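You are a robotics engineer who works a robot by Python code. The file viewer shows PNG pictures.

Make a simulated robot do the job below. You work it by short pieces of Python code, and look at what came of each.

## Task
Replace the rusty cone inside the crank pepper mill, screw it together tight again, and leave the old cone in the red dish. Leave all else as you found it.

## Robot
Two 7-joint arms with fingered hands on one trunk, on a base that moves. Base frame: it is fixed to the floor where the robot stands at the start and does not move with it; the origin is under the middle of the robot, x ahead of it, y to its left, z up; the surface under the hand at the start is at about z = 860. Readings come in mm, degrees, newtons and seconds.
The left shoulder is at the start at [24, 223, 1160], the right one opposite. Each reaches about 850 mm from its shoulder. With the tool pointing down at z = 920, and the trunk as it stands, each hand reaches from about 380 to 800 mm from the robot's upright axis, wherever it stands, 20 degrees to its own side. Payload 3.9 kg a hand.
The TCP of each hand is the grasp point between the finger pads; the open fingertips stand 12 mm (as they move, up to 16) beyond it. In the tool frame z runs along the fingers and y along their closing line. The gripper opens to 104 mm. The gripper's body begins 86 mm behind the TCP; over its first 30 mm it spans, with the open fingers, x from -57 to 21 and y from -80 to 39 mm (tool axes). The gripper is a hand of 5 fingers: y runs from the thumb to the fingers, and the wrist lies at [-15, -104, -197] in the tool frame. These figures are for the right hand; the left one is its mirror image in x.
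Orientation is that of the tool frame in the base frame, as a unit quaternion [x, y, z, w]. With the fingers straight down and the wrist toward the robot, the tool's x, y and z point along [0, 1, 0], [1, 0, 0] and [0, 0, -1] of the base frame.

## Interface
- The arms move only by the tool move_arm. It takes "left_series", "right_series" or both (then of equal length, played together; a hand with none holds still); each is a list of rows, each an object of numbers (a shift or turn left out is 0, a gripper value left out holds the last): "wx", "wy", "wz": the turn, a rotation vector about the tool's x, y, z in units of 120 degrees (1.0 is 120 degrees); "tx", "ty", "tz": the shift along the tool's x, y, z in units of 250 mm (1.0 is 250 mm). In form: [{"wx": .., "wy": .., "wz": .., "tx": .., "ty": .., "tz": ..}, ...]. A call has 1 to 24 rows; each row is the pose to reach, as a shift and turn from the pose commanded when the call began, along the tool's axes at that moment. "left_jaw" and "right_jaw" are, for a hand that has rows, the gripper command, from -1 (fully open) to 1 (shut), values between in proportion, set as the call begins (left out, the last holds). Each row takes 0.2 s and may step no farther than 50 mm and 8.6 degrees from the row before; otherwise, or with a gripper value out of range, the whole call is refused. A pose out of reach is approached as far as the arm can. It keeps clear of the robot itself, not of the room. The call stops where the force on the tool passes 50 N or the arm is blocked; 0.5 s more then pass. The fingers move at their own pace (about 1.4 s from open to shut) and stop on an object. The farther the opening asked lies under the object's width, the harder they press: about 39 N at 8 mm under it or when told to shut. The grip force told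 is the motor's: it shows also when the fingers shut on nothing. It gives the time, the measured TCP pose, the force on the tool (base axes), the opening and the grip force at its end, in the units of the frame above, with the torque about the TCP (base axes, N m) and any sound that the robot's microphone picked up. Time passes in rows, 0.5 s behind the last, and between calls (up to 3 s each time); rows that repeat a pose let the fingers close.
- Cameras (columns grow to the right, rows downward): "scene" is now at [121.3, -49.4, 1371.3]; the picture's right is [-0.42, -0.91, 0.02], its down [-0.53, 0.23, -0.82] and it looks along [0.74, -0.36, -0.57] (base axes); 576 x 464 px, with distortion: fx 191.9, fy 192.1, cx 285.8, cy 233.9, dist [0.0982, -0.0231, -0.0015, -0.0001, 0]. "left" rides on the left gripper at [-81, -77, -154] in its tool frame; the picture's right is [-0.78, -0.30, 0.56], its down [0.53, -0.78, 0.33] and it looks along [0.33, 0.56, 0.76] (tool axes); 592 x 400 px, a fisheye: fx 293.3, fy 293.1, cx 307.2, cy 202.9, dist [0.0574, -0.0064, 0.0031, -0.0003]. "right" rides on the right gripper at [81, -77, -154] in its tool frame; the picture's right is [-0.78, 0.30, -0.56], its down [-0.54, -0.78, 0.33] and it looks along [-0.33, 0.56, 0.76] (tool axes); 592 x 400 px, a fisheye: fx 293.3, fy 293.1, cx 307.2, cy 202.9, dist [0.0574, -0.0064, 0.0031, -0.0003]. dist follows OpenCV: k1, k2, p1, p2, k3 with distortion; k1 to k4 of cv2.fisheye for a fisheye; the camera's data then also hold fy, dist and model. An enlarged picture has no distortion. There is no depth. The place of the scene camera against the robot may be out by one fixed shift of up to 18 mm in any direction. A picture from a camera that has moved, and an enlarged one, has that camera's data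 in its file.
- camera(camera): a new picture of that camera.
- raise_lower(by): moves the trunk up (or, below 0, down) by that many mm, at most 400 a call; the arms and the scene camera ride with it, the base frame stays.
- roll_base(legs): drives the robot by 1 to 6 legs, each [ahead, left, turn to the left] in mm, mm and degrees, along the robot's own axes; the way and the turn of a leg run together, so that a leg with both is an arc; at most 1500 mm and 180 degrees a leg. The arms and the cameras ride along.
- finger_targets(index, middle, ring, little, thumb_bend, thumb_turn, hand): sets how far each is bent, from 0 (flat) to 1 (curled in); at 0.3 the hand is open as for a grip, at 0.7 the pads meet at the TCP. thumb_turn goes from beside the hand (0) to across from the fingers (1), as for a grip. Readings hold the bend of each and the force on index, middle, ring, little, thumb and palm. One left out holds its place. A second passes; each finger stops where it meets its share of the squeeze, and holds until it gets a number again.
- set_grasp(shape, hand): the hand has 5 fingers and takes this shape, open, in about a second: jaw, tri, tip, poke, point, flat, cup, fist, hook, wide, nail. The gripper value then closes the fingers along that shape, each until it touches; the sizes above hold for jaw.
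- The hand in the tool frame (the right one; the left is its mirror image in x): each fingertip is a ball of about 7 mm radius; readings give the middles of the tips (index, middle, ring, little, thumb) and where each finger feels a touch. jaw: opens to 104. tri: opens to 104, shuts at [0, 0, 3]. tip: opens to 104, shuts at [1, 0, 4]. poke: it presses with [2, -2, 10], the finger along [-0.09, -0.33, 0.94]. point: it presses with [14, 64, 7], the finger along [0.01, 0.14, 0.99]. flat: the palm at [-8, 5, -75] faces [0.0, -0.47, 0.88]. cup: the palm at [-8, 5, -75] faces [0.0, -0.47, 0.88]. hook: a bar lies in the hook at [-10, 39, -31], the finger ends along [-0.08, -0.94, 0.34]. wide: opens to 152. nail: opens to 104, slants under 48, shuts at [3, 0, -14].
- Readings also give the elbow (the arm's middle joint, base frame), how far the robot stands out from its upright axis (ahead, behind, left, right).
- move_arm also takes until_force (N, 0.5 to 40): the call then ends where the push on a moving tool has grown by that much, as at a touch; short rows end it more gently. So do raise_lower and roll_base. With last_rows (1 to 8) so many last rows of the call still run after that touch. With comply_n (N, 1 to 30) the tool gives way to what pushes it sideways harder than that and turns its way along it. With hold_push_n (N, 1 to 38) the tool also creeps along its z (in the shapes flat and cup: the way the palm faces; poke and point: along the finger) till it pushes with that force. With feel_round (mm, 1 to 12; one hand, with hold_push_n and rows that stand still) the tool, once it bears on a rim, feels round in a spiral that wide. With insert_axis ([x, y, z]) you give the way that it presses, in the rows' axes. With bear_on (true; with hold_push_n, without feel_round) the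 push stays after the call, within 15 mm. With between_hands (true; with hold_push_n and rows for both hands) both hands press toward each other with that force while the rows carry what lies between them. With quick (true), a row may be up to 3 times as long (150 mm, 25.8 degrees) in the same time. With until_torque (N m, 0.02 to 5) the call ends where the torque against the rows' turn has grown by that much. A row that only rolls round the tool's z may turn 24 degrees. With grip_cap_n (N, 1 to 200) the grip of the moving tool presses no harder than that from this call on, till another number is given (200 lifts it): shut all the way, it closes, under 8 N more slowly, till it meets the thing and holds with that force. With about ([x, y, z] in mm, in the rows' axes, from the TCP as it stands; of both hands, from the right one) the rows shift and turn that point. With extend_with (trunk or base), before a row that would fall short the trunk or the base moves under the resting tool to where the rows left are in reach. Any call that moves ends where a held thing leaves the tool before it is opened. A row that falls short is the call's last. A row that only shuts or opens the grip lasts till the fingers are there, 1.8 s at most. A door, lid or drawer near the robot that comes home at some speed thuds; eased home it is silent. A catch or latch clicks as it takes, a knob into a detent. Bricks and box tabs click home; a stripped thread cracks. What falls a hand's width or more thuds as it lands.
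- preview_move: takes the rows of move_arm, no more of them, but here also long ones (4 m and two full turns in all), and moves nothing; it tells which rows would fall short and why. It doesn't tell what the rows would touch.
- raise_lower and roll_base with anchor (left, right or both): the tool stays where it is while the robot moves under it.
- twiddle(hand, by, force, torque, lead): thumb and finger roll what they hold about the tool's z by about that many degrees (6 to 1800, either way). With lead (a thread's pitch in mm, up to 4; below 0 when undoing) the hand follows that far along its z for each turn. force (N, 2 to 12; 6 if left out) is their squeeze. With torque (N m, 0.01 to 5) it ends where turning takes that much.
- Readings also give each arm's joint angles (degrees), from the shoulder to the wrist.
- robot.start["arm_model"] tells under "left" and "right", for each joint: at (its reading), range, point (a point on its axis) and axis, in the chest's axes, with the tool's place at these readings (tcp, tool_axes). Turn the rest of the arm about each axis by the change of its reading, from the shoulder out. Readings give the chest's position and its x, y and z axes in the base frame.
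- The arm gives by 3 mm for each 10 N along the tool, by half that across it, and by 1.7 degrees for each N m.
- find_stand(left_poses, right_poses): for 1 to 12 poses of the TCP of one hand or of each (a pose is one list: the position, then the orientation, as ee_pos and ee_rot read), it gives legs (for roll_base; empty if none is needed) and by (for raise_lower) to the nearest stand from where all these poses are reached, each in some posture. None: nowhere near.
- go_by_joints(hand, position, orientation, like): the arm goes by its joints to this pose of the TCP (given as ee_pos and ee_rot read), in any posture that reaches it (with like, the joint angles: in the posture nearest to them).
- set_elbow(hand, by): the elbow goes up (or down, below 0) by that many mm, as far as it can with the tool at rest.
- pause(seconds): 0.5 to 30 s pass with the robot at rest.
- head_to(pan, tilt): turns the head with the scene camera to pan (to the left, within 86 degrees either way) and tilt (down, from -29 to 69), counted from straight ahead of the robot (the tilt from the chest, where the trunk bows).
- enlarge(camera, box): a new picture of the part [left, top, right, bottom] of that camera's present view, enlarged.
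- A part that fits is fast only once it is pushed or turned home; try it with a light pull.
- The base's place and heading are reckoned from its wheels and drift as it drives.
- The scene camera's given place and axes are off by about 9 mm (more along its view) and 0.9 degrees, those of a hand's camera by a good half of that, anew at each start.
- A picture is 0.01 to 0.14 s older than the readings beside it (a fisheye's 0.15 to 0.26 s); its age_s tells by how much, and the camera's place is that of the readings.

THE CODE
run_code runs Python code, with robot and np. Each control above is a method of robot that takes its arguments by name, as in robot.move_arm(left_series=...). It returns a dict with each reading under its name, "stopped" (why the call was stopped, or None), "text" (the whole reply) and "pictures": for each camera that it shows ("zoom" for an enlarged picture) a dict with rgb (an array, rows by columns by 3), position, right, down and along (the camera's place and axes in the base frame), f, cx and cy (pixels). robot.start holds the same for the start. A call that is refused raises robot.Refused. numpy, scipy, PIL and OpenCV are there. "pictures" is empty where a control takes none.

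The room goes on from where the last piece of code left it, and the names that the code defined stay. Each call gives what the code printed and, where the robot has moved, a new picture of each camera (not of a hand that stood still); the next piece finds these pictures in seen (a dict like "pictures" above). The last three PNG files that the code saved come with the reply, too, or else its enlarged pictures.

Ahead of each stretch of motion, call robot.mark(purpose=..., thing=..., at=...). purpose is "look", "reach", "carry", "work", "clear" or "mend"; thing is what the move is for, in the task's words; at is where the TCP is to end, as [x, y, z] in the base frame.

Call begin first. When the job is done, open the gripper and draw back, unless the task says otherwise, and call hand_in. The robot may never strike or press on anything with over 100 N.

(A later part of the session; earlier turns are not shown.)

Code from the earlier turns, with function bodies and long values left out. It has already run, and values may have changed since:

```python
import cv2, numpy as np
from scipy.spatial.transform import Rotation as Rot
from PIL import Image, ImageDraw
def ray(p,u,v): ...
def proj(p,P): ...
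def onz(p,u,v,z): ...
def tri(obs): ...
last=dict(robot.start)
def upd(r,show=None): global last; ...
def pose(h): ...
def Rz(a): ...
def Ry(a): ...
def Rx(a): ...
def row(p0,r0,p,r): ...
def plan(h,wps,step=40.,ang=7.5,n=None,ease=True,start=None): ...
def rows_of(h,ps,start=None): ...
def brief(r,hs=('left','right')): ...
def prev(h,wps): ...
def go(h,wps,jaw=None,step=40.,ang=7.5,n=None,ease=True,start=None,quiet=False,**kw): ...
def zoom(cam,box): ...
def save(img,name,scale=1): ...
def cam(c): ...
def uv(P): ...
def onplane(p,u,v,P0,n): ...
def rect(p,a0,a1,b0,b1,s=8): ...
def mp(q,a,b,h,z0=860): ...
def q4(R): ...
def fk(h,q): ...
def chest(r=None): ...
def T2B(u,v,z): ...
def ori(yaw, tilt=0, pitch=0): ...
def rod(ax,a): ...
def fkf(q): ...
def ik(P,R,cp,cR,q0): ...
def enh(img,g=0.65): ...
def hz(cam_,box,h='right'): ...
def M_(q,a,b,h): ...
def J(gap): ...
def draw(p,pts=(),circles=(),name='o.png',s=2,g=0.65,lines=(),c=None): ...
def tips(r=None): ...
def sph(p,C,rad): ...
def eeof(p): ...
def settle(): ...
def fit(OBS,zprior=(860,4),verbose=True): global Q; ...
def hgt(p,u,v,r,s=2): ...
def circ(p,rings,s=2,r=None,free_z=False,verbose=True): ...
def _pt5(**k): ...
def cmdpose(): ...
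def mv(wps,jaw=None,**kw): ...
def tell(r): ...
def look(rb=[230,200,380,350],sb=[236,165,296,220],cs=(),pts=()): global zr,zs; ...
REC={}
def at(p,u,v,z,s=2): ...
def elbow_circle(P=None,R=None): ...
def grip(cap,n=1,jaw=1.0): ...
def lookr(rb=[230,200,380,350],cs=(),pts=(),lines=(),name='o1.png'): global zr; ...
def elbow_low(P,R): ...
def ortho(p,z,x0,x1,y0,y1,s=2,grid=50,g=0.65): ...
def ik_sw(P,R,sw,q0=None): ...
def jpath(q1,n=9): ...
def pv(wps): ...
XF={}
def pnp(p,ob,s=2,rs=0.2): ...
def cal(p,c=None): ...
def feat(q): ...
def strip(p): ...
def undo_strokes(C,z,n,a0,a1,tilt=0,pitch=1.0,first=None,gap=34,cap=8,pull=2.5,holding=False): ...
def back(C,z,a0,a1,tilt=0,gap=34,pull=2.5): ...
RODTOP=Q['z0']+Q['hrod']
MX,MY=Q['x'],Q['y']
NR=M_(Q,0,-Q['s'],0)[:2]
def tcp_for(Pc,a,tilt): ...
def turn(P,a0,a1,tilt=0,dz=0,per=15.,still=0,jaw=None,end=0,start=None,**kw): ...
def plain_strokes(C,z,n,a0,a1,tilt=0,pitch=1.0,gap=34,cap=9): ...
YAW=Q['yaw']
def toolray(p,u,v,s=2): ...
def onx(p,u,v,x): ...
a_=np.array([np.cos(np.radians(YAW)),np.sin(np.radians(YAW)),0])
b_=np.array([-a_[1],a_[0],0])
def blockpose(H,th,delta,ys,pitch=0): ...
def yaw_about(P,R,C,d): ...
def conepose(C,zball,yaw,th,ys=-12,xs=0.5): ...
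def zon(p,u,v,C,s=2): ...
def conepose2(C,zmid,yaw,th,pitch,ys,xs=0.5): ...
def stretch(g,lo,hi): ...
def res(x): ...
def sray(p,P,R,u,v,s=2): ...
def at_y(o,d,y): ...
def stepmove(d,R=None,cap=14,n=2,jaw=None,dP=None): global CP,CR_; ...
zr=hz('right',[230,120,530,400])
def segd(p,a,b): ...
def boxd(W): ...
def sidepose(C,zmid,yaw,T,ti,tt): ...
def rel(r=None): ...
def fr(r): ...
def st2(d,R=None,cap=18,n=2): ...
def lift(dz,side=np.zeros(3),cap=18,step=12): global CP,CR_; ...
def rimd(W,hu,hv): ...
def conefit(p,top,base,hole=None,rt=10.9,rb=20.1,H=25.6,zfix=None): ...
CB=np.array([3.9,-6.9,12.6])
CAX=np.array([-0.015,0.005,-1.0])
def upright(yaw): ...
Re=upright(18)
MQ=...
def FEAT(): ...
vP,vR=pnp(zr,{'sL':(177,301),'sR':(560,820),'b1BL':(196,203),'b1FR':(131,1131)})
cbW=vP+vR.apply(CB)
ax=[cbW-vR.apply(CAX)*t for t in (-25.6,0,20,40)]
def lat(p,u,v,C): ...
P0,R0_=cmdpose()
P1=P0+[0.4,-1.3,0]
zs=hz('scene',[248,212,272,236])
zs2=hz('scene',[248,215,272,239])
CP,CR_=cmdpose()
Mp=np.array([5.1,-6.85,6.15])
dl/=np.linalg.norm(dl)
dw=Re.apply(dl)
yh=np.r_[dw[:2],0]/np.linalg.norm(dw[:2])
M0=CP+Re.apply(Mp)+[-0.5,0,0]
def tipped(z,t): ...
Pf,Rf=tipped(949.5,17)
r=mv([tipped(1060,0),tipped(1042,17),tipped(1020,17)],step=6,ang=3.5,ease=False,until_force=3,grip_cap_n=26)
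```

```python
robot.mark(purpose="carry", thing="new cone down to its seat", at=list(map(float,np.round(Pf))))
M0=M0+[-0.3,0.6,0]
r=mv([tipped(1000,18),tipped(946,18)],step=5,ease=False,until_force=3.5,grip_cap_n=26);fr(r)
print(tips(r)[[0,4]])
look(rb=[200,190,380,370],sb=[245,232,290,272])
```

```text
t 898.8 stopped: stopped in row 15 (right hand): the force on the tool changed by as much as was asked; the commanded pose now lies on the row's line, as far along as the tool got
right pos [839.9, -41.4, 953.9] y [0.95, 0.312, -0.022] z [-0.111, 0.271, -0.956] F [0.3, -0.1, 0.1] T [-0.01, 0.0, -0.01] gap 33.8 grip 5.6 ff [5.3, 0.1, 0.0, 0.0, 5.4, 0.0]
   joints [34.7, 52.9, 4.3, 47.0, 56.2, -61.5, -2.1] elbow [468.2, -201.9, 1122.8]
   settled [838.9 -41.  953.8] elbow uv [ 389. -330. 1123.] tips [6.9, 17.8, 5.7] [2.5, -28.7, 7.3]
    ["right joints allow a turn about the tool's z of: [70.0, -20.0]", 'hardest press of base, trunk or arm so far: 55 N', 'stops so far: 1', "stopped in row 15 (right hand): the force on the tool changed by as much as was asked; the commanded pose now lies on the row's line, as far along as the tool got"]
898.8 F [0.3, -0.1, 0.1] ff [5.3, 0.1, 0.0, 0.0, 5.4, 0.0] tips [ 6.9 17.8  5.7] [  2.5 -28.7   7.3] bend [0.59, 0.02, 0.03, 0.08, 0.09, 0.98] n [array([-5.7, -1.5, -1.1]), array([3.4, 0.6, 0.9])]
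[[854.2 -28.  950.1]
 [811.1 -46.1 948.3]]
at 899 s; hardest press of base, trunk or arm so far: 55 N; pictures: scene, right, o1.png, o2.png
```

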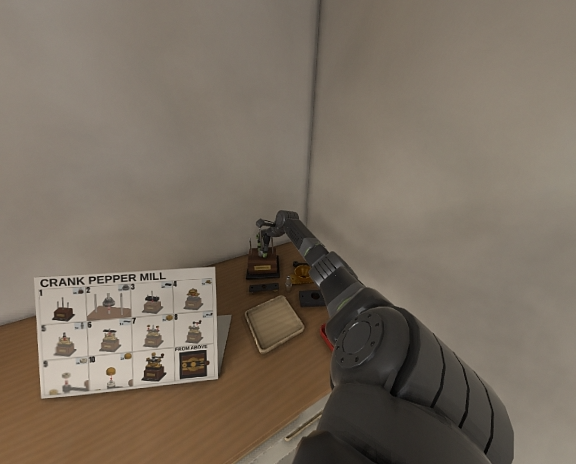

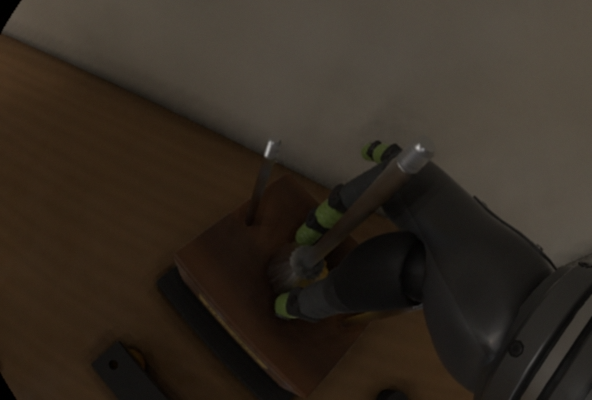

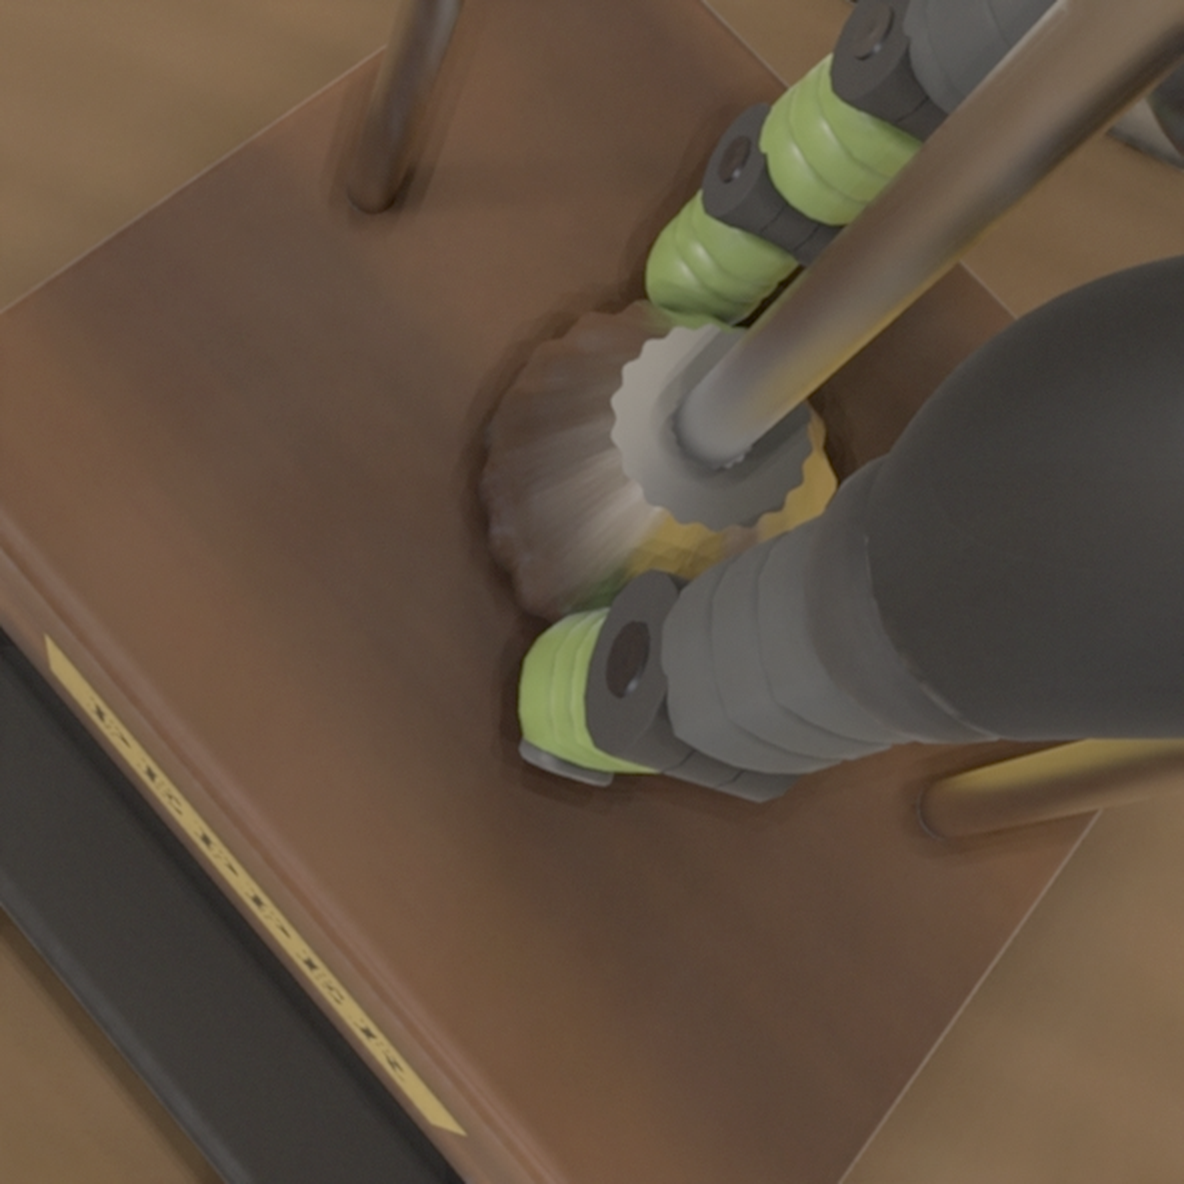

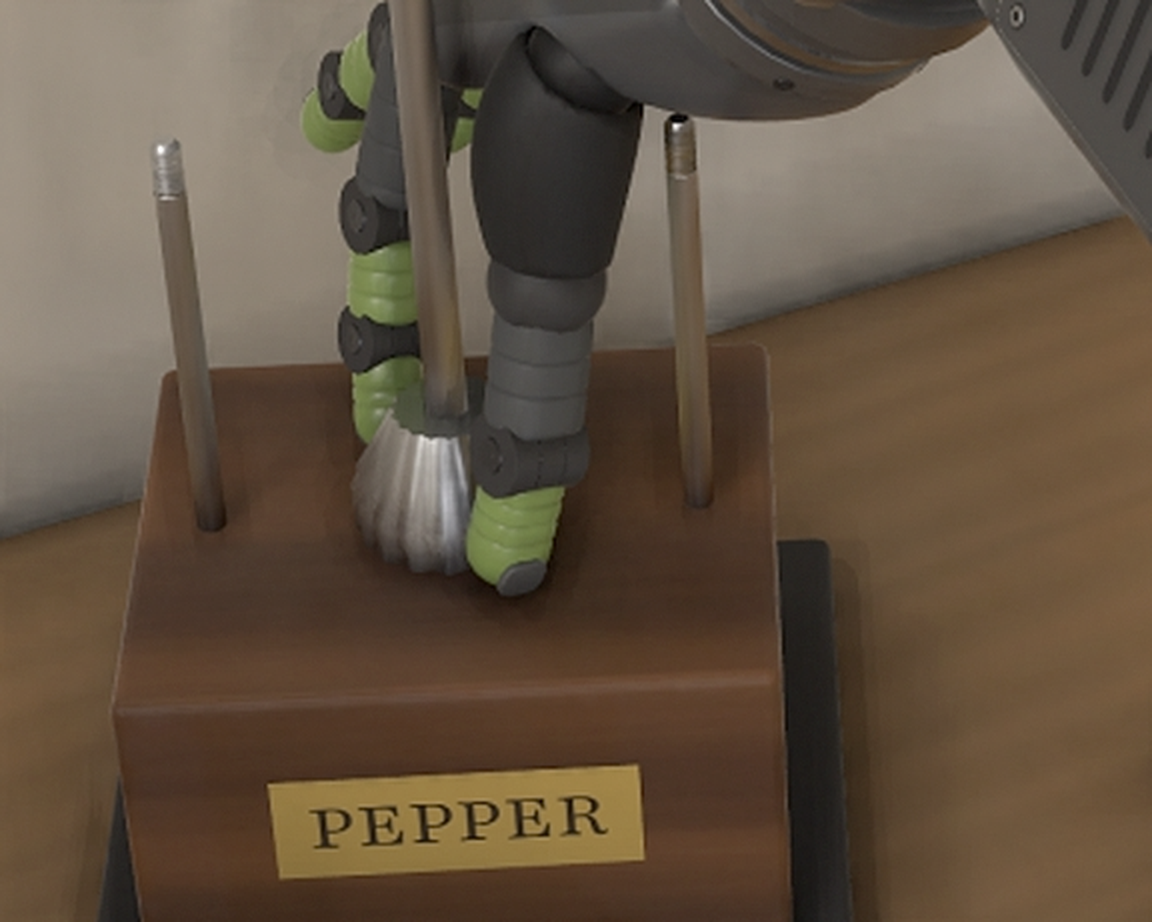

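```python
robot.mark(purpose="clear", thing="new cone", at=[835,-45,1105])
fr(robot.finger_targets(hand='right',index=0.54,thumb_bend=0.58,thumb_turn=1.0))
P0,R0_=cmdpose()
print({k:(v['cmd'][0] if 'cmd' in v else None) for k,v in REC.items()})
r=mv([(P0+[0,0,95],R0_),(P0+[-25,-30,150],R0_),(np.array([720,-140,1090.]),ori(YAW+5,19))],step=35,grip_cap_n=200)
r=tell(robot.set_grasp(shape='jaw',hand='right'));print(r['right_fingertips'],r['right_bend'])
zs=hz('scene',[245,232,290,272]);draw(zs,[],[],'o2.png',g=0.8)
```

```text
899.9 F [0.2, -0.5, 0.0] ff [0.1, 0.0, 0.1, 0.1, 0.0, 0.0] tips [ 5.7 28.   4.2] [ -4.8 -50.9   3.6] bend [0.54, 0.02, 0.03, 0.08, 0.33, 1.0] n [None, None]
{'cap_off': None, 'cap_tab': array([ 720. , -298.7,  872.3]), 'cap_open': None, 'spacer_on': array([ 832.1,  -38.1, 1071.4]), 'spacer_hover': array([ 832.4,  -38.3, 1097.6]), 'spacer_tab': array([ 652. , -312.9,  871.4]), 'spacer_open': array([ 651.9, -312.7,  872.2]), 'crank_on': array([ 830.5,  -38.5, 1056.9]), 'crank_hover': array([ 830.6,  -38.1, 1102.4]), 'crank_tab': array([ 815.1, -190.1,  876.1]), 'crank_open': array([ 815.2, -190.7,  876.5]), 'nutR_off': array([ 824.9,  -85.7, 1040.4]), 'nutR_hover': array([ 824.9,  -85.8, 1056.3]), 'nutR_tab': array([687.1, -73.8, 873.8]), 'nutR_open': array([687.3, -73.7, 874.2]), 'nutL_seated': None, 'nutL_hover': array([ 836. ,    9.7, 1057.2]), 'nutL_tab': array([697.1,  14.2, 874.3]), 'nutL_open': array([696.8,  14.3, 874.9]), 'bridge_on': array([ 831.3,  -37.8, 1020.3]), 'bridge_hover': array([ 831.4,  -37.5, 1060. ]), 'bridge_tab': array([692. , -29.7, 884.6]), 'bridge_open': array([691.9, -29.8, 885. ]), 'sleeve_on': array([ 831.7,  -38.1, 1036.4]), 'sleeve_hover': array([ 832. ,  -38. , 1160.4]), 'sleeve_tab': array([ 672. , -124.6,  929.5]), 'sleeve_open':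 array([ 671.7, -124.9,  930.5]), 'hopper_on': array([ 831. ,  -38.8, 1011.1]), 'hopper_above': array([ 831.4,  -38.9, 1081.8]), 'hopper_top': array([ 831.3,  -38.8, 1136.2]), 'hopper_hover': array([ 722. , -205. ,  919.6]), 'hopper_tab': array([ 722., -205.,  904.]), 'hopper_open': array([ 722.1, -205. ,  903.5]), 'block_pre': array([846. , -43.3, 963.5]), 'block_on': array([845.6, -43.3, 963.6]), 'block_1044': array([ 840.4,  -43.2, 1043.9]), 'block_above': array([ 840.5,  -43.4, 1061.9]), 'block_hover': array([ 613.2, -220.4,  904.1]), 'block_tab': array([ 613.1, -220.2,  887.1]), 'block_open': array([ 613. , -220.1,  887. ]), 'cone_pre': array([847. , -38.1, 951.8]), 'cone_on': array([835. , -39.3, 943.7])}
t 902.7 stopped: None
right pos [720.8, -138.5, 1090.4] y [1.0, -0.03, -0.004] z [0.006, 0.328, -0.945] F [-0.1, -0.2, 0.6] T [0.02, 0.02, 0.0] gap 64.8 grip 0.1 ff [0.0, 0.0, 0.1, 0.1, 0.1, 0.0]
   joints [-3.6, 52.9, 48.3, 100.1, 46.6, -89.6, 33.1] elbow [391.2, -307.8, 1087.2]
   settled [ 721.8 -137.9 1089.9] elbow uv [ 284. -409. 1087.] tips [5.7, 28.0, 4.2] [-4.8, -50.9, 3.6]
    ["right joints allow a turn about the tool's z of: [80.0, -120.0]", 'hardest press of base, trunk or arm so far: 55 N', 'stops so far: 1']
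t 903.6 stopped: None
right pos [720.8, -138.4, 1090.4] y [1.0, -0.03, -0.004] z [0.006, 0.328, -0.945] F [-0.5, -0.1, -0.2] T [0.05, 0.0, 0.01] gap 102.6 grip 0.1 ff [0.1, 0.1, 0.1, 0.1, 0.0, 0.0]
   joints [-3.6, 52.9, 48.3, 100.1, 46.6, -89.6, 33.1] elbow [391.2, -307.8, 1087.2]
   settled [ 721.9 -137.9 1089.8] tips [7.1, 58.0, 2.9] [-0.4, -58.8, 3.4]
    ['hardest press of base, trunk or arm so far: 55 N', 'stops so far: 1']
[[7.1, 58.0, 2.9], [-11.1, 60.7, 4.2], [-28.9, 62.7, -2.2], [-44.4, 61.8, -22.2], [-0.4, -58.8, 3.4]] [0.31, 0.29, 0.28, 0.24, 0.31, 0.97]
at 904 s; hardest press of base, trunk or arm so far: 55 N; pictures: scene, right, o2.png
```

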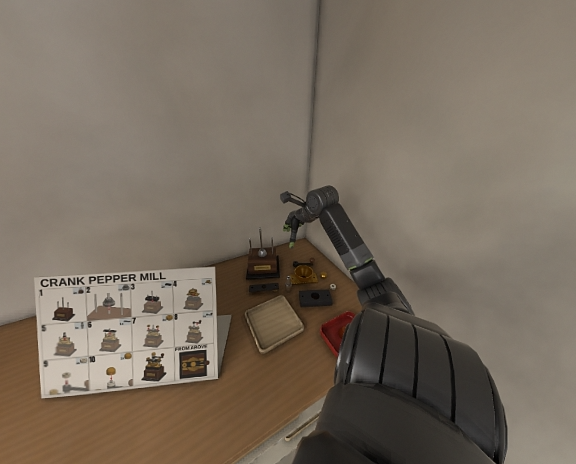

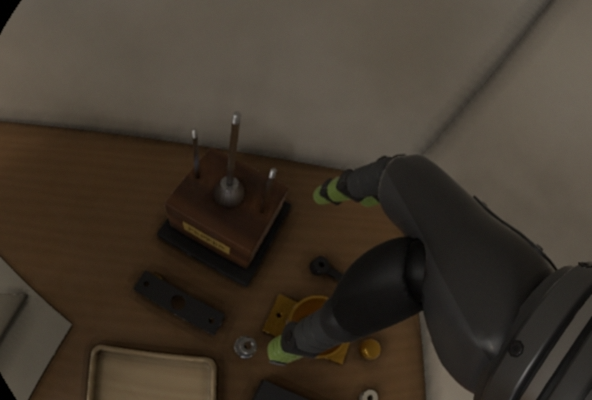

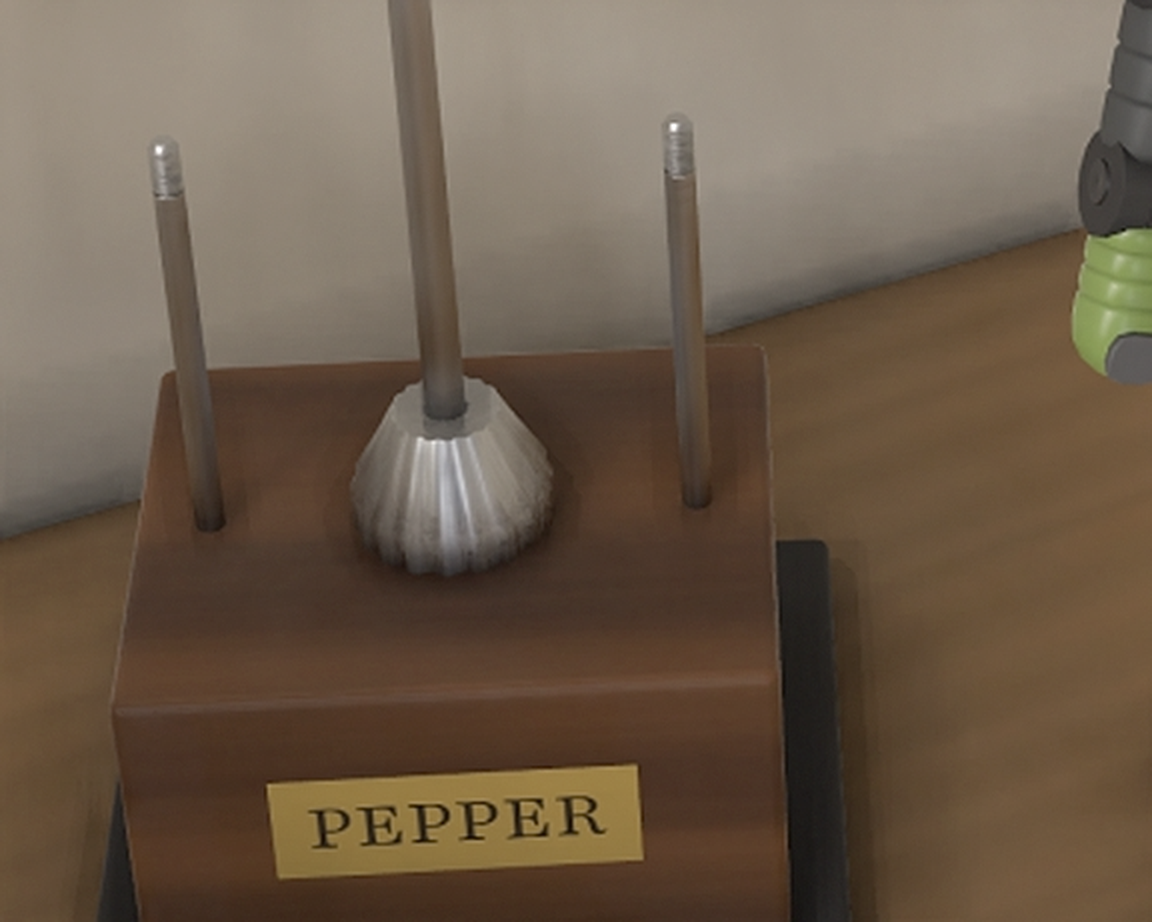

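```python
for k in ('block_on','block_above','block_tab','block_open'):
    print(k,{a:(b if not isinstance(b,dict) else '...') for a,b in REC[k].items() if a not in('cmd',)},np.round(REC[k]['cmd'][1].as_matrix(),3).tolist())
ims=[Image.fromarray(enh(REC[k]['z']['rgb'],0.65)) for k in ('block_on','block_above','block_tab','block_open')]
w,h=ims[0].size;im=Image.new('RGB',(2*w,2*h))
for i,x in enumerate(ims): im.paste(x,((i%2)*w,(i//2)*h))
im.save('o1.png')
```

```text
block_on {'z': '...', 'tips': [[7.4, 21.3, 6.2], [-11.3, 21.0, 6.9], [-27.1, 59.3, -0.5], [-43.0, 56.7, -18.9], [0.2, -44.3, 2.6]]} [[0.111, 0.993, 0.039], [0.939, -0.118, 0.323], [0.326, 0.001, -0.945]]
block_above {'z': '...', 'zs': '...'} [[0.16, 0.986, 0.055], [0.932, -0.169, 0.321], [0.326, 0.0, -0.945]]
block_tab {'z': '...'} [[0.16, 0.986, 0.056], [0.932, -0.17, 0.321], [0.326, 0.001, -0.945]]
block_open {'z': '...'} [[0.16, 0.986, 0.056], [0.932, -0.169, 0.321], [0.326, 0.001, -0.945]]
at 904 s; hardest press of base, trunk or arm so far: 55 N; pictures: o1.png
```

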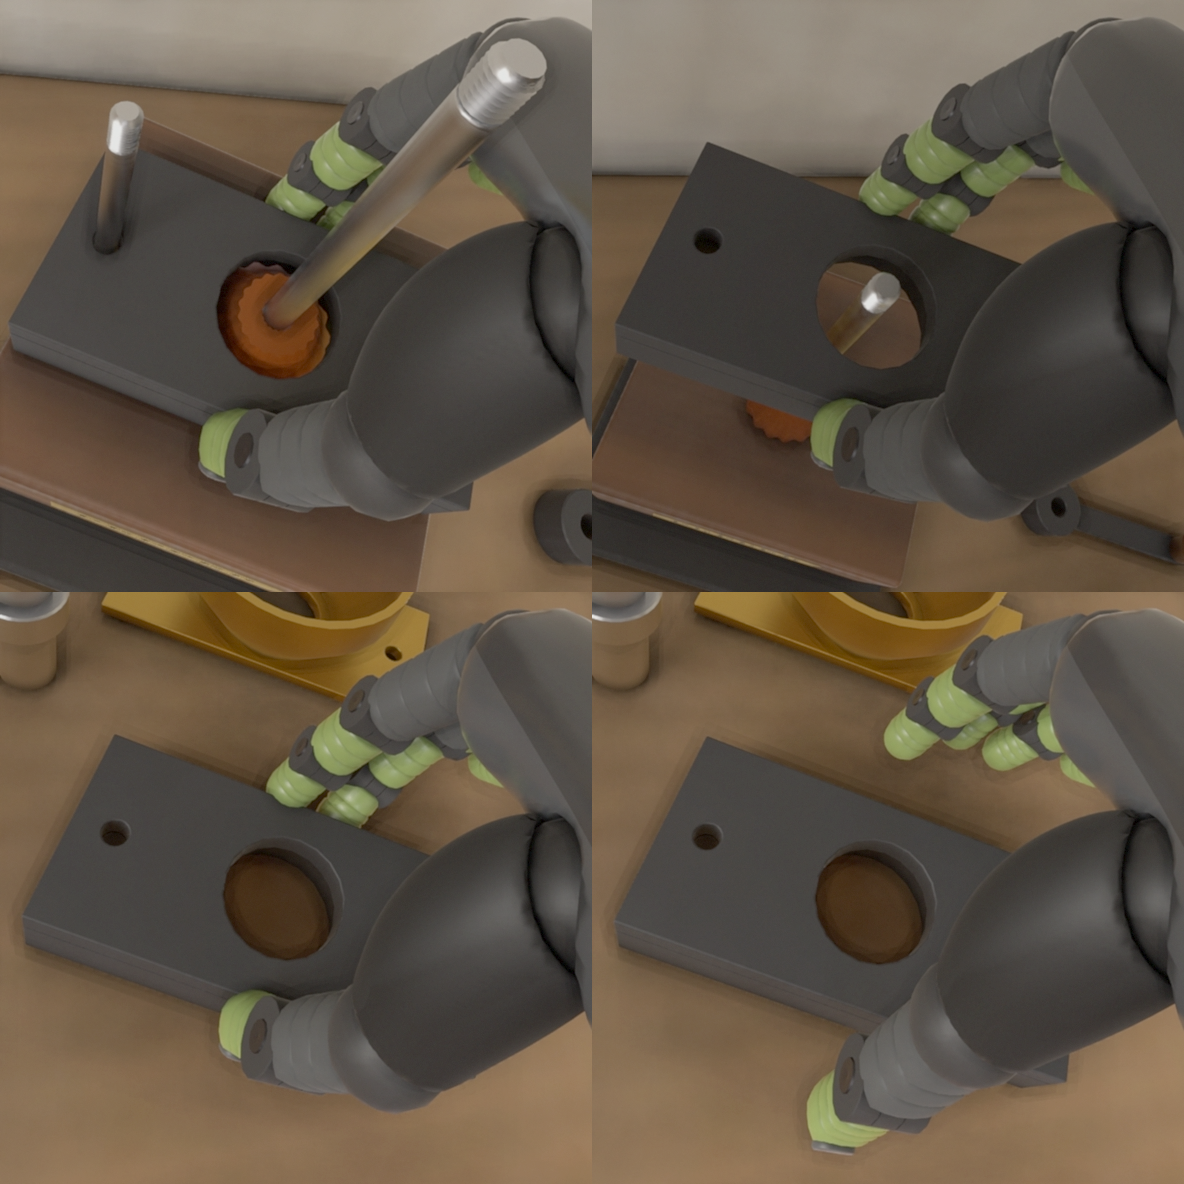

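```python
Rb=ori(YAW-3,19);Pb=np.array([613.0,-220.1,886.3])
robot.mark(purpose="reach", thing="ring block", at=list(map(float,np.round(Pb))))
r=mv([(Pb+[8,6,95],Rb),(Pb+[0,0,35],Rb),(Pb,Rb)],step=35)
HB=[200,150,420,370]
def cmp2(key,name='o1.png',box=HB):
    global zr
    zr=hz('right',box);a=enh(REC[key]['z']['rgb'],0.65).astype(float);b=enh(zr['rgb'],0.65).astype(float)
    g=lambda x:x.mean(2);o=np.dstack([g(a),g(b),g(b)]).astype(np.uint8)
    im=Image.fromarray(np.hstack([b.astype(np.uint8),o]));im=im.resize((im.width*3//2,im.height*3//2),Image.LANCZOS);im.save(name)
cmp2('block_open');print(r['right_fingertips'])
```

```text
t 906.0 stopped: None
right pos [613.7, -219.2, 887.7] y [0.986, -0.165, 0.001] z [0.055, 0.323, -0.945] F [-0.8, 0.2, 0.4] T [-0.03, 0.01, 0.02] gap 103.2 grip 0.0 ff [0.0, 0.0, 0.1, 0.0, 0.0, 0.1]
   joints [-21.8, 17.8, 59.7, 108.2, 37.2, -68.8, 18.6] elbow [203.1, -282.5, 986.5]
   settled [ 614.1 -219.9  886. ] elbow uv [ 112. -330.  986.] tips [7.1, 58.0, 2.9] [-0.4, -60.3, 2.3]
    ["right joints allow a turn about the tool's z of: [220.0, -190.0]", 'hardest press of base, trunk or arm so far: 55 N', 'stops so far: 1']
[[7.1, 58.0, 2.9], [-11.6, 59.5, 4.3], [-28.2, 60.1, -0.5], [-42.8, 56.7, -19.2], [-0.4, -60.3, 2.3]]
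at 906 s; hardest press of base, trunk or arm so far: 55 N; pictures: scene, right, o1.png
```

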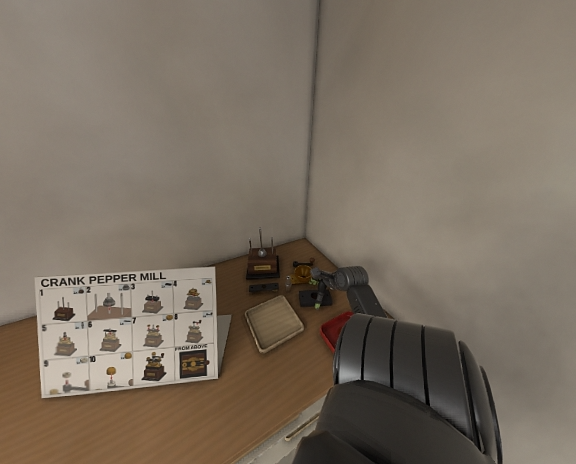

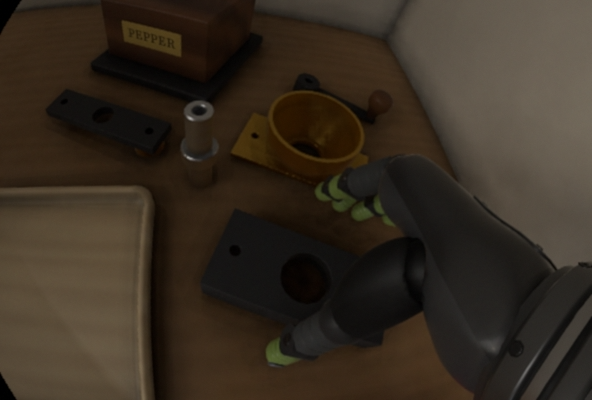

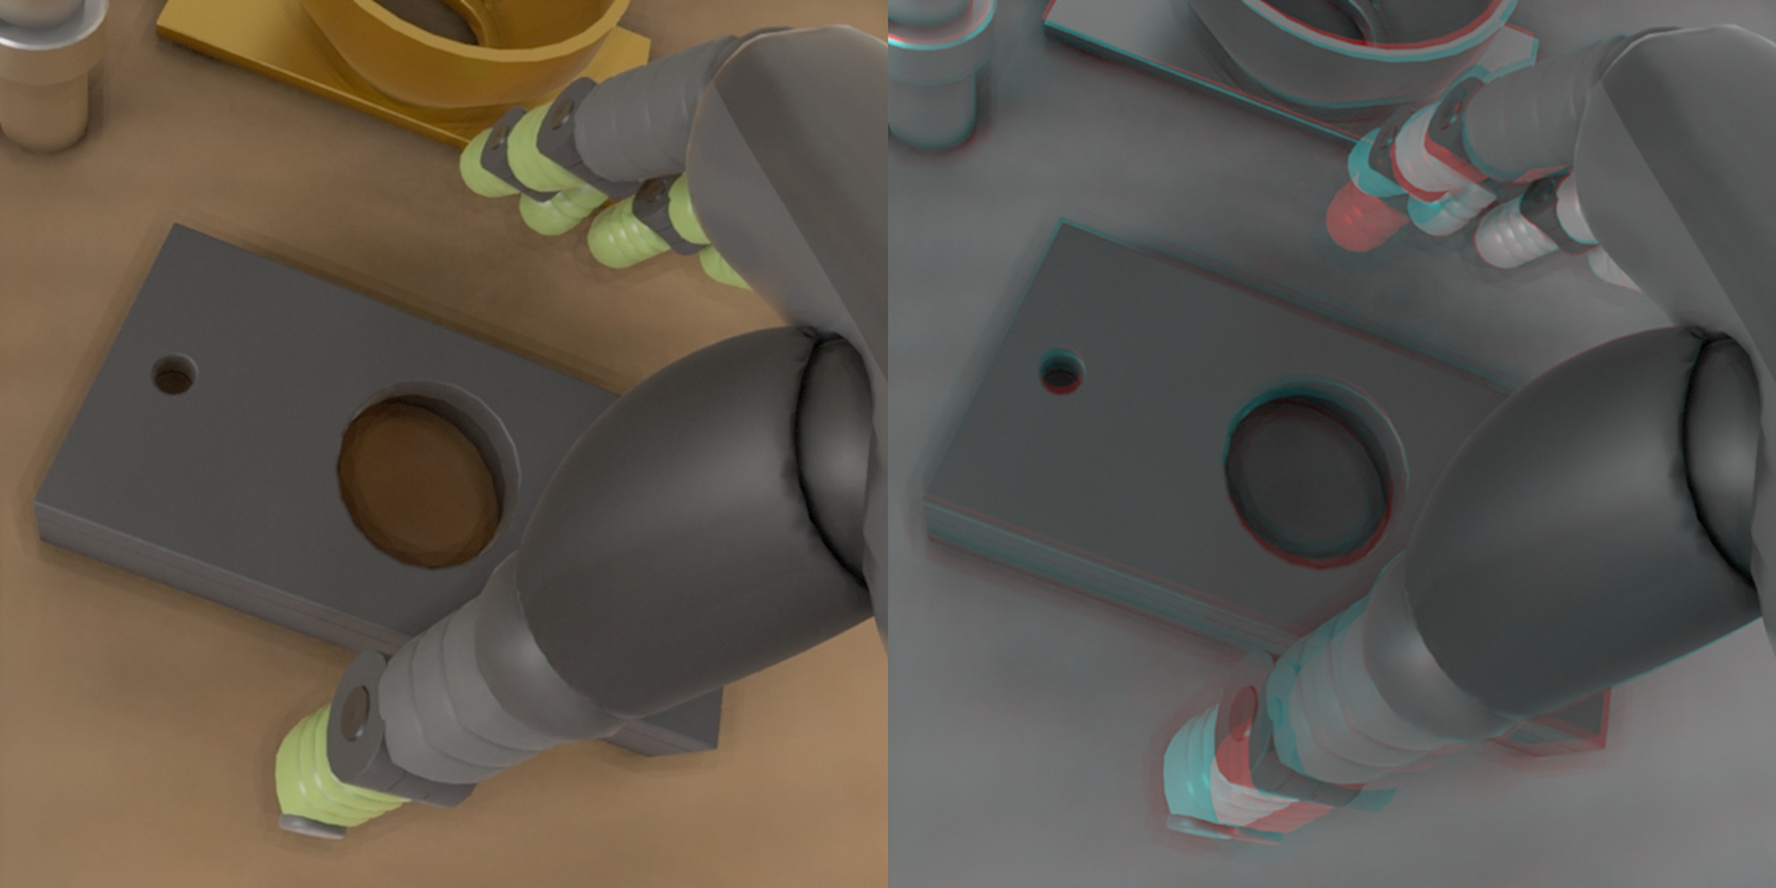

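```python
CP,CR_=cmdpose();CR_=Rb
r,F=stepmove([-0.5,0,0],cap=22,n=1,jaw=J(84))
fr(robot.finger_targets(hand='right',index=0.69,middle=0.645,thumb_bend=0.455,thumb_turn=0.97))
for i in range(3):
    if last['right_finger forces'][4]>12: break
    fr(robot.pause(seconds=0.7))
print(last['right_fingertips'])
cmp2('block_tab')
```

```text
cz 886.2 z 887.4 F [-0.3  0.2  0.2] T [0.0, -0.02, 0.0] ff 0.0 0.1 gap 81.8 tips [6.2, 49.4, 3.9] [0.1, -49.7, 2.9] dn None None 
908.6 F [1.2, -0.9, -0.6] ff [5.2, 3.4, 0.0, 0.0, 7.3, 0.0] tips [ 7.2 23.6  6.6] [  4.4 -42.7   1.5] bend [0.56, 0.56, 0.37, 0.41, 0.47, 0.97] n [array([-5.8,  0.7,  0.1]), array([ 4.9, -1.1, -0.4])]
909.3 F [1.9, 0.0, 0.4] ff [6.3, 3.1, 0.1, 0.0, 8.4, 0.0] tips [ 6.9 21.7  6.4] [  3.4 -43.4   1.7] bend [0.56, 0.56, 0.37, 0.41, 0.46, 0.98] n [array([-3.8,  0.5, -0.2]), array([ 6.3, -0.1, -1.4])]
910.0 F [0.8, 0.7, -0.1] ff [6.4, 3.2, 0.0, 0.0, 8.4, 0.0] tips [ 6.9 21.7  6.4] [  3.4 -43.4   1.7] bend [0.56, 0.56, 0.37, 0.4, 0.46, 0.98] n [array([-3.8,  0. ,  0.5]), array([ 5. ,  0.8, -2.1])]
910.7 F [0.7, 0.1, 0.6] ff [6.3, 3.1, 0.0, 0.0, 8.4, 0.0] tips [ 6.9 21.7  6.4] [  3.4 -43.4   1.7] bend [0.56, 0.56, 0.37, 0.4, 0.46, 0.98] n [array([-3. ,  0.6,  1. ]), array([ 5.5, -0.2, -0.6])]
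[[6.9, 21.7, 6.4], [-12.0, 22.9, 5.2], [-27.2, 49.9, 0.2], [-42.6, 47.2, -13.5], [3.4, -43.4, 1.7]]
at 911 s; hardest press of base, trunk or arm so far: 55 N; pictures: scene, right, o1.png
```

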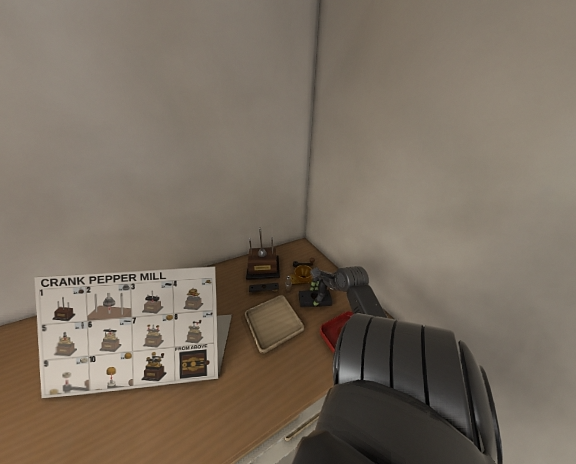

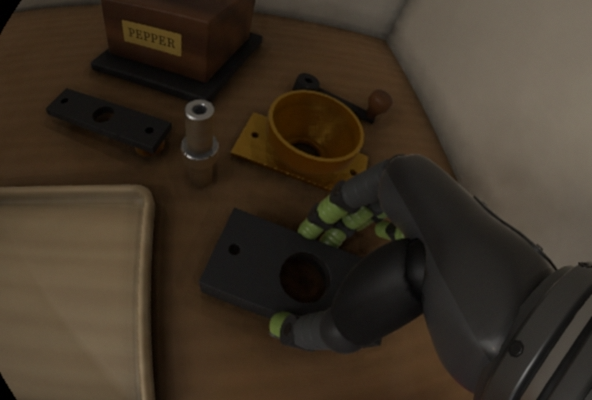

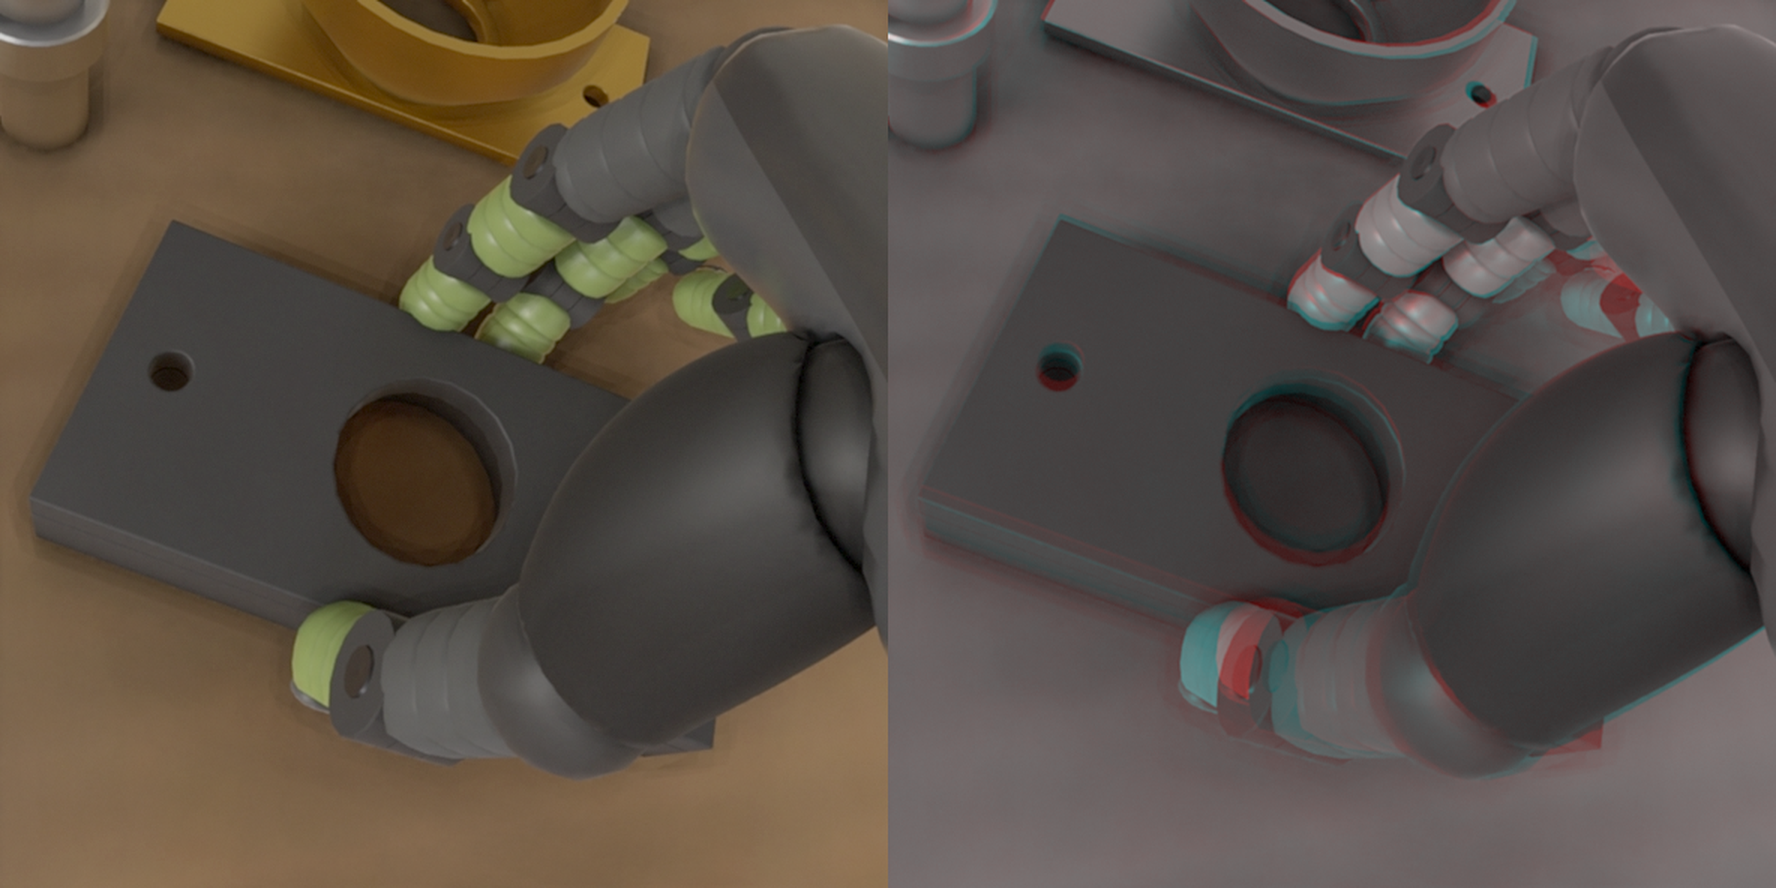

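```python
yh=a_.copy();eh=b_.copy()
r,F=st2([0,0,-8],cap=30,n=3);fr(r)
fr(robot.finger_targets(hand='right',index=0.70,middle=0.69,thumb_bend=0.52,thumb_turn=1.0))
settle();print(last['right_fingertips'],tips()[[0,1,4]])
cmp2('block_tab')
```

```text
cz 878.2 z 882.6 F [-1.6 -0.3  6.3] T [0.04, -0.04, 0.09] ff 8.0 12.5 gap 50.7 tips [6.9, 21.7, 6.4] [4.8, -43.9, 3.4] dn 0.1 -1.0 
      side y 0.6 e -0.8 z 6.2 bend [0.57, 0.57, 0.37, 0.4, 0.43, 0.97]
911.8 F [-1.6, -0.3, 6.3] ff [8.0, 3.4, 0.0, 0.0, 12.5, 0.1] tips [ 6.9 21.7  6.4] [  4.8 -43.9   3.4] bend [0.57, 0.57, 0.37, 0.4, 0.43, 0.97] n [array([-4. ,  0.4,  0.1]), array([ 4.1, -0.8, -0.9])]
912.8 F [-0.9, 0.3, 5.8] ff [6.1, 6.6, 0.1, 0.1, 12.9, 0.0] tips [ 6.8 19.6  6.8] [ -5.5 -43.5   2.3] bend [0.56, 0.56, 0.37, 0.4, 0.45, 1.0] n [array([-2.7,  0.9, -0.6]), array([4.1, 0.3, 0.8])]
[[6.8, 19.6, 6.8], [-12.2, 22.2, 8.1], [-27.2, 49.9, 0.2], [-42.6, 47.7, -14.5], [-5.5, -43.5, 2.3]] [[ 635.6 -214.1  879.4]
 [ 635.2 -231.8  871.9]
 [ 571.2 -216.2  878.7]]
at 913 s; hardest press of base, trunk or arm so far: 55 N; pictures: scene, right, o1.png
```

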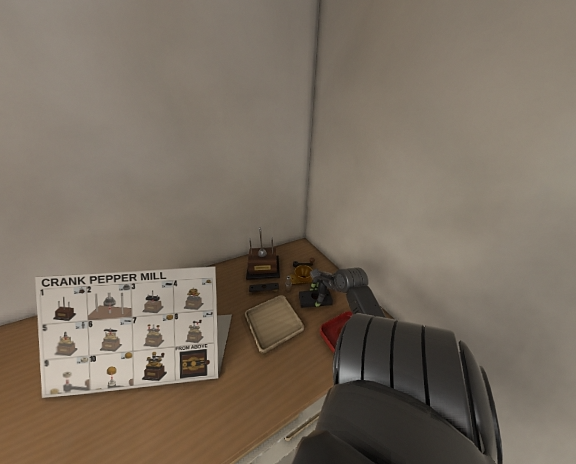

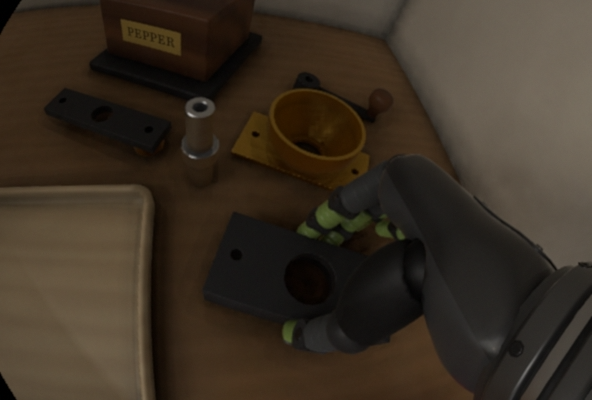

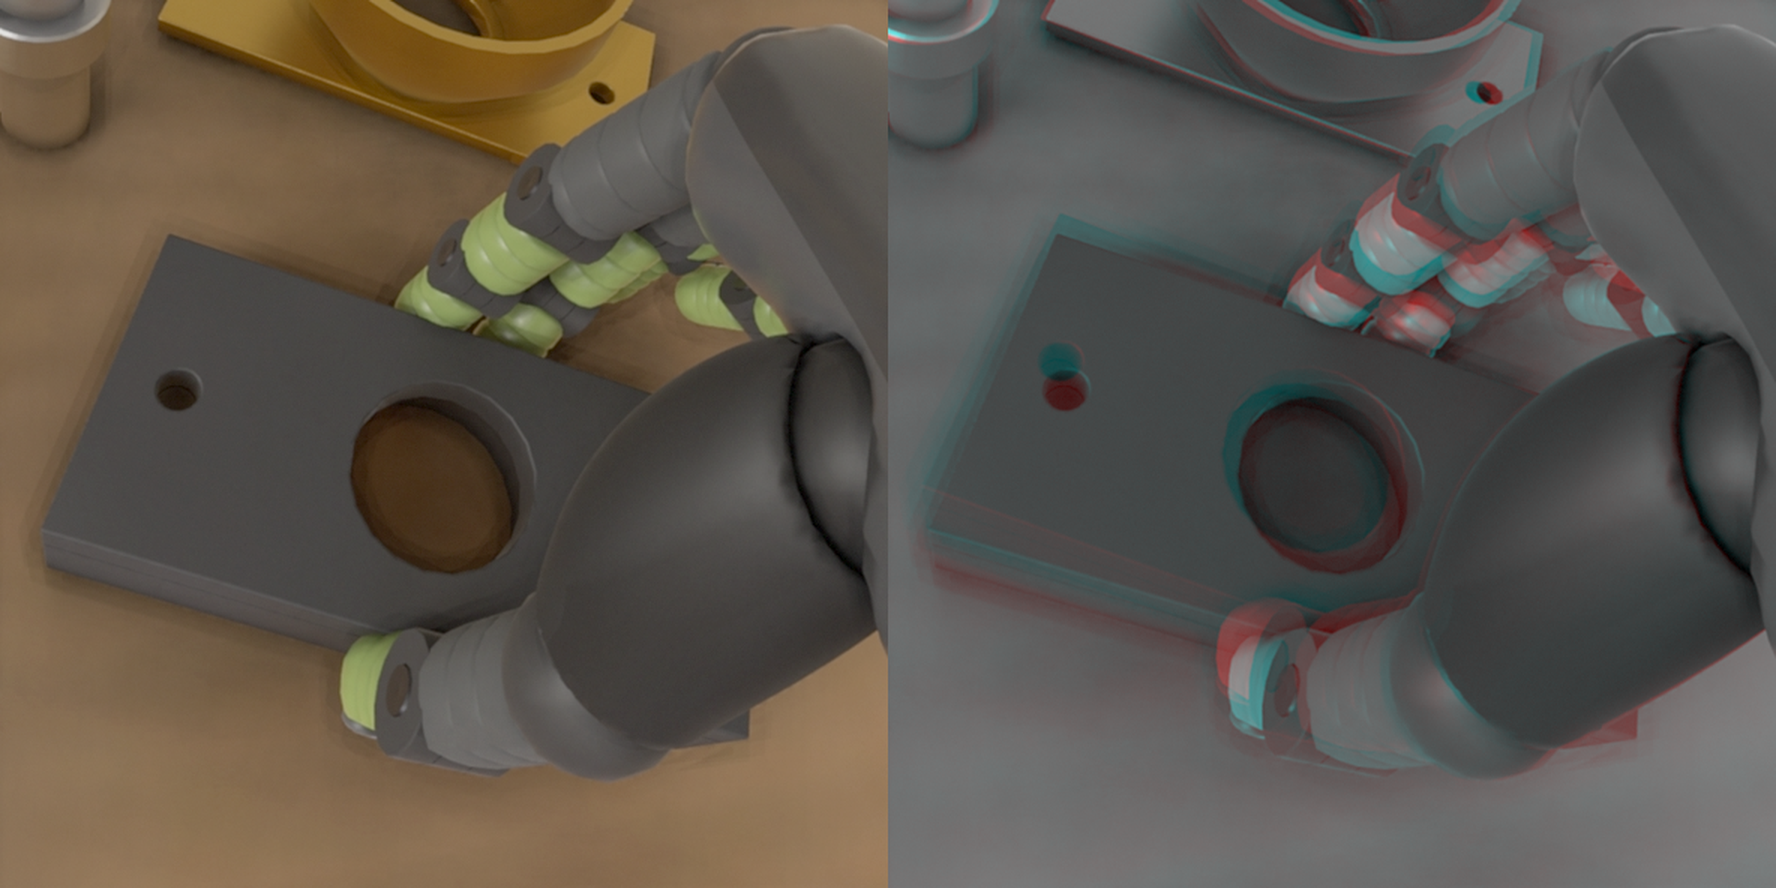

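```python
robot.mark(purpose="carry", thing="ring block", at=[840,-43,1125])
r=mv([(CP+[0,0,10],Rb),(CP+[0,0,40],Rb)],step=12,grip_cap_n=30);fr(r)
zr=hz('right',[190,190,410,370]);draw(zr,[],[],'o1.png',g=0.55)
zs=hz('scene',[285,265,345,315]);draw(zs,[],[],'o2.png',g=0.7)
```

```text
t 914.2 stopped: None
right pos [611.6, -219.7, 918.8] y [0.986, -0.165, -0.005] z [0.049, 0.323, -0.945] F [-0.6, 0.0, -4.8] T [0.03, -0.07, 0.0] gap 51.2 grip 12.1 ff [6.0, 6.0, 0.0, 0.0, 11.6, 0.0]
   joints [-22.5, 19.9, 61.5, 112.2, 38.3, -74.1, 21.5] elbow [211.8, -291.6, 993.5]
   settled [ 612.6 -220.   918.6] elbow uv [ 117. -341.  994.] tips [7.5, 20.6, 7.3] [-5.5, -43.5, 2.3]
    ["right joints allow a turn about the tool's z of: [70.0, -200.0]", 'hardest press of base, trunk or arm so far: 55 N', 'stops so far: 1']
914.2 F [-0.6, 0.0, -4.8] ff [6.0, 6.0, 0.0, 0.0, 11.6, 0.0] tips [ 7.5 20.6  7.3] [ -5.5 -43.5   2.3] bend [0.55, 0.55, 0.37, 0.4, 0.45, 1.0] n [array([-4.6,  1.3, -0.3]), array([ 3.9, -0.8,  0.8])]
at 914 s; hardest press of base, trunk or arm so far: 55 N; pictures: scene, right, o1.png, o2.png
```

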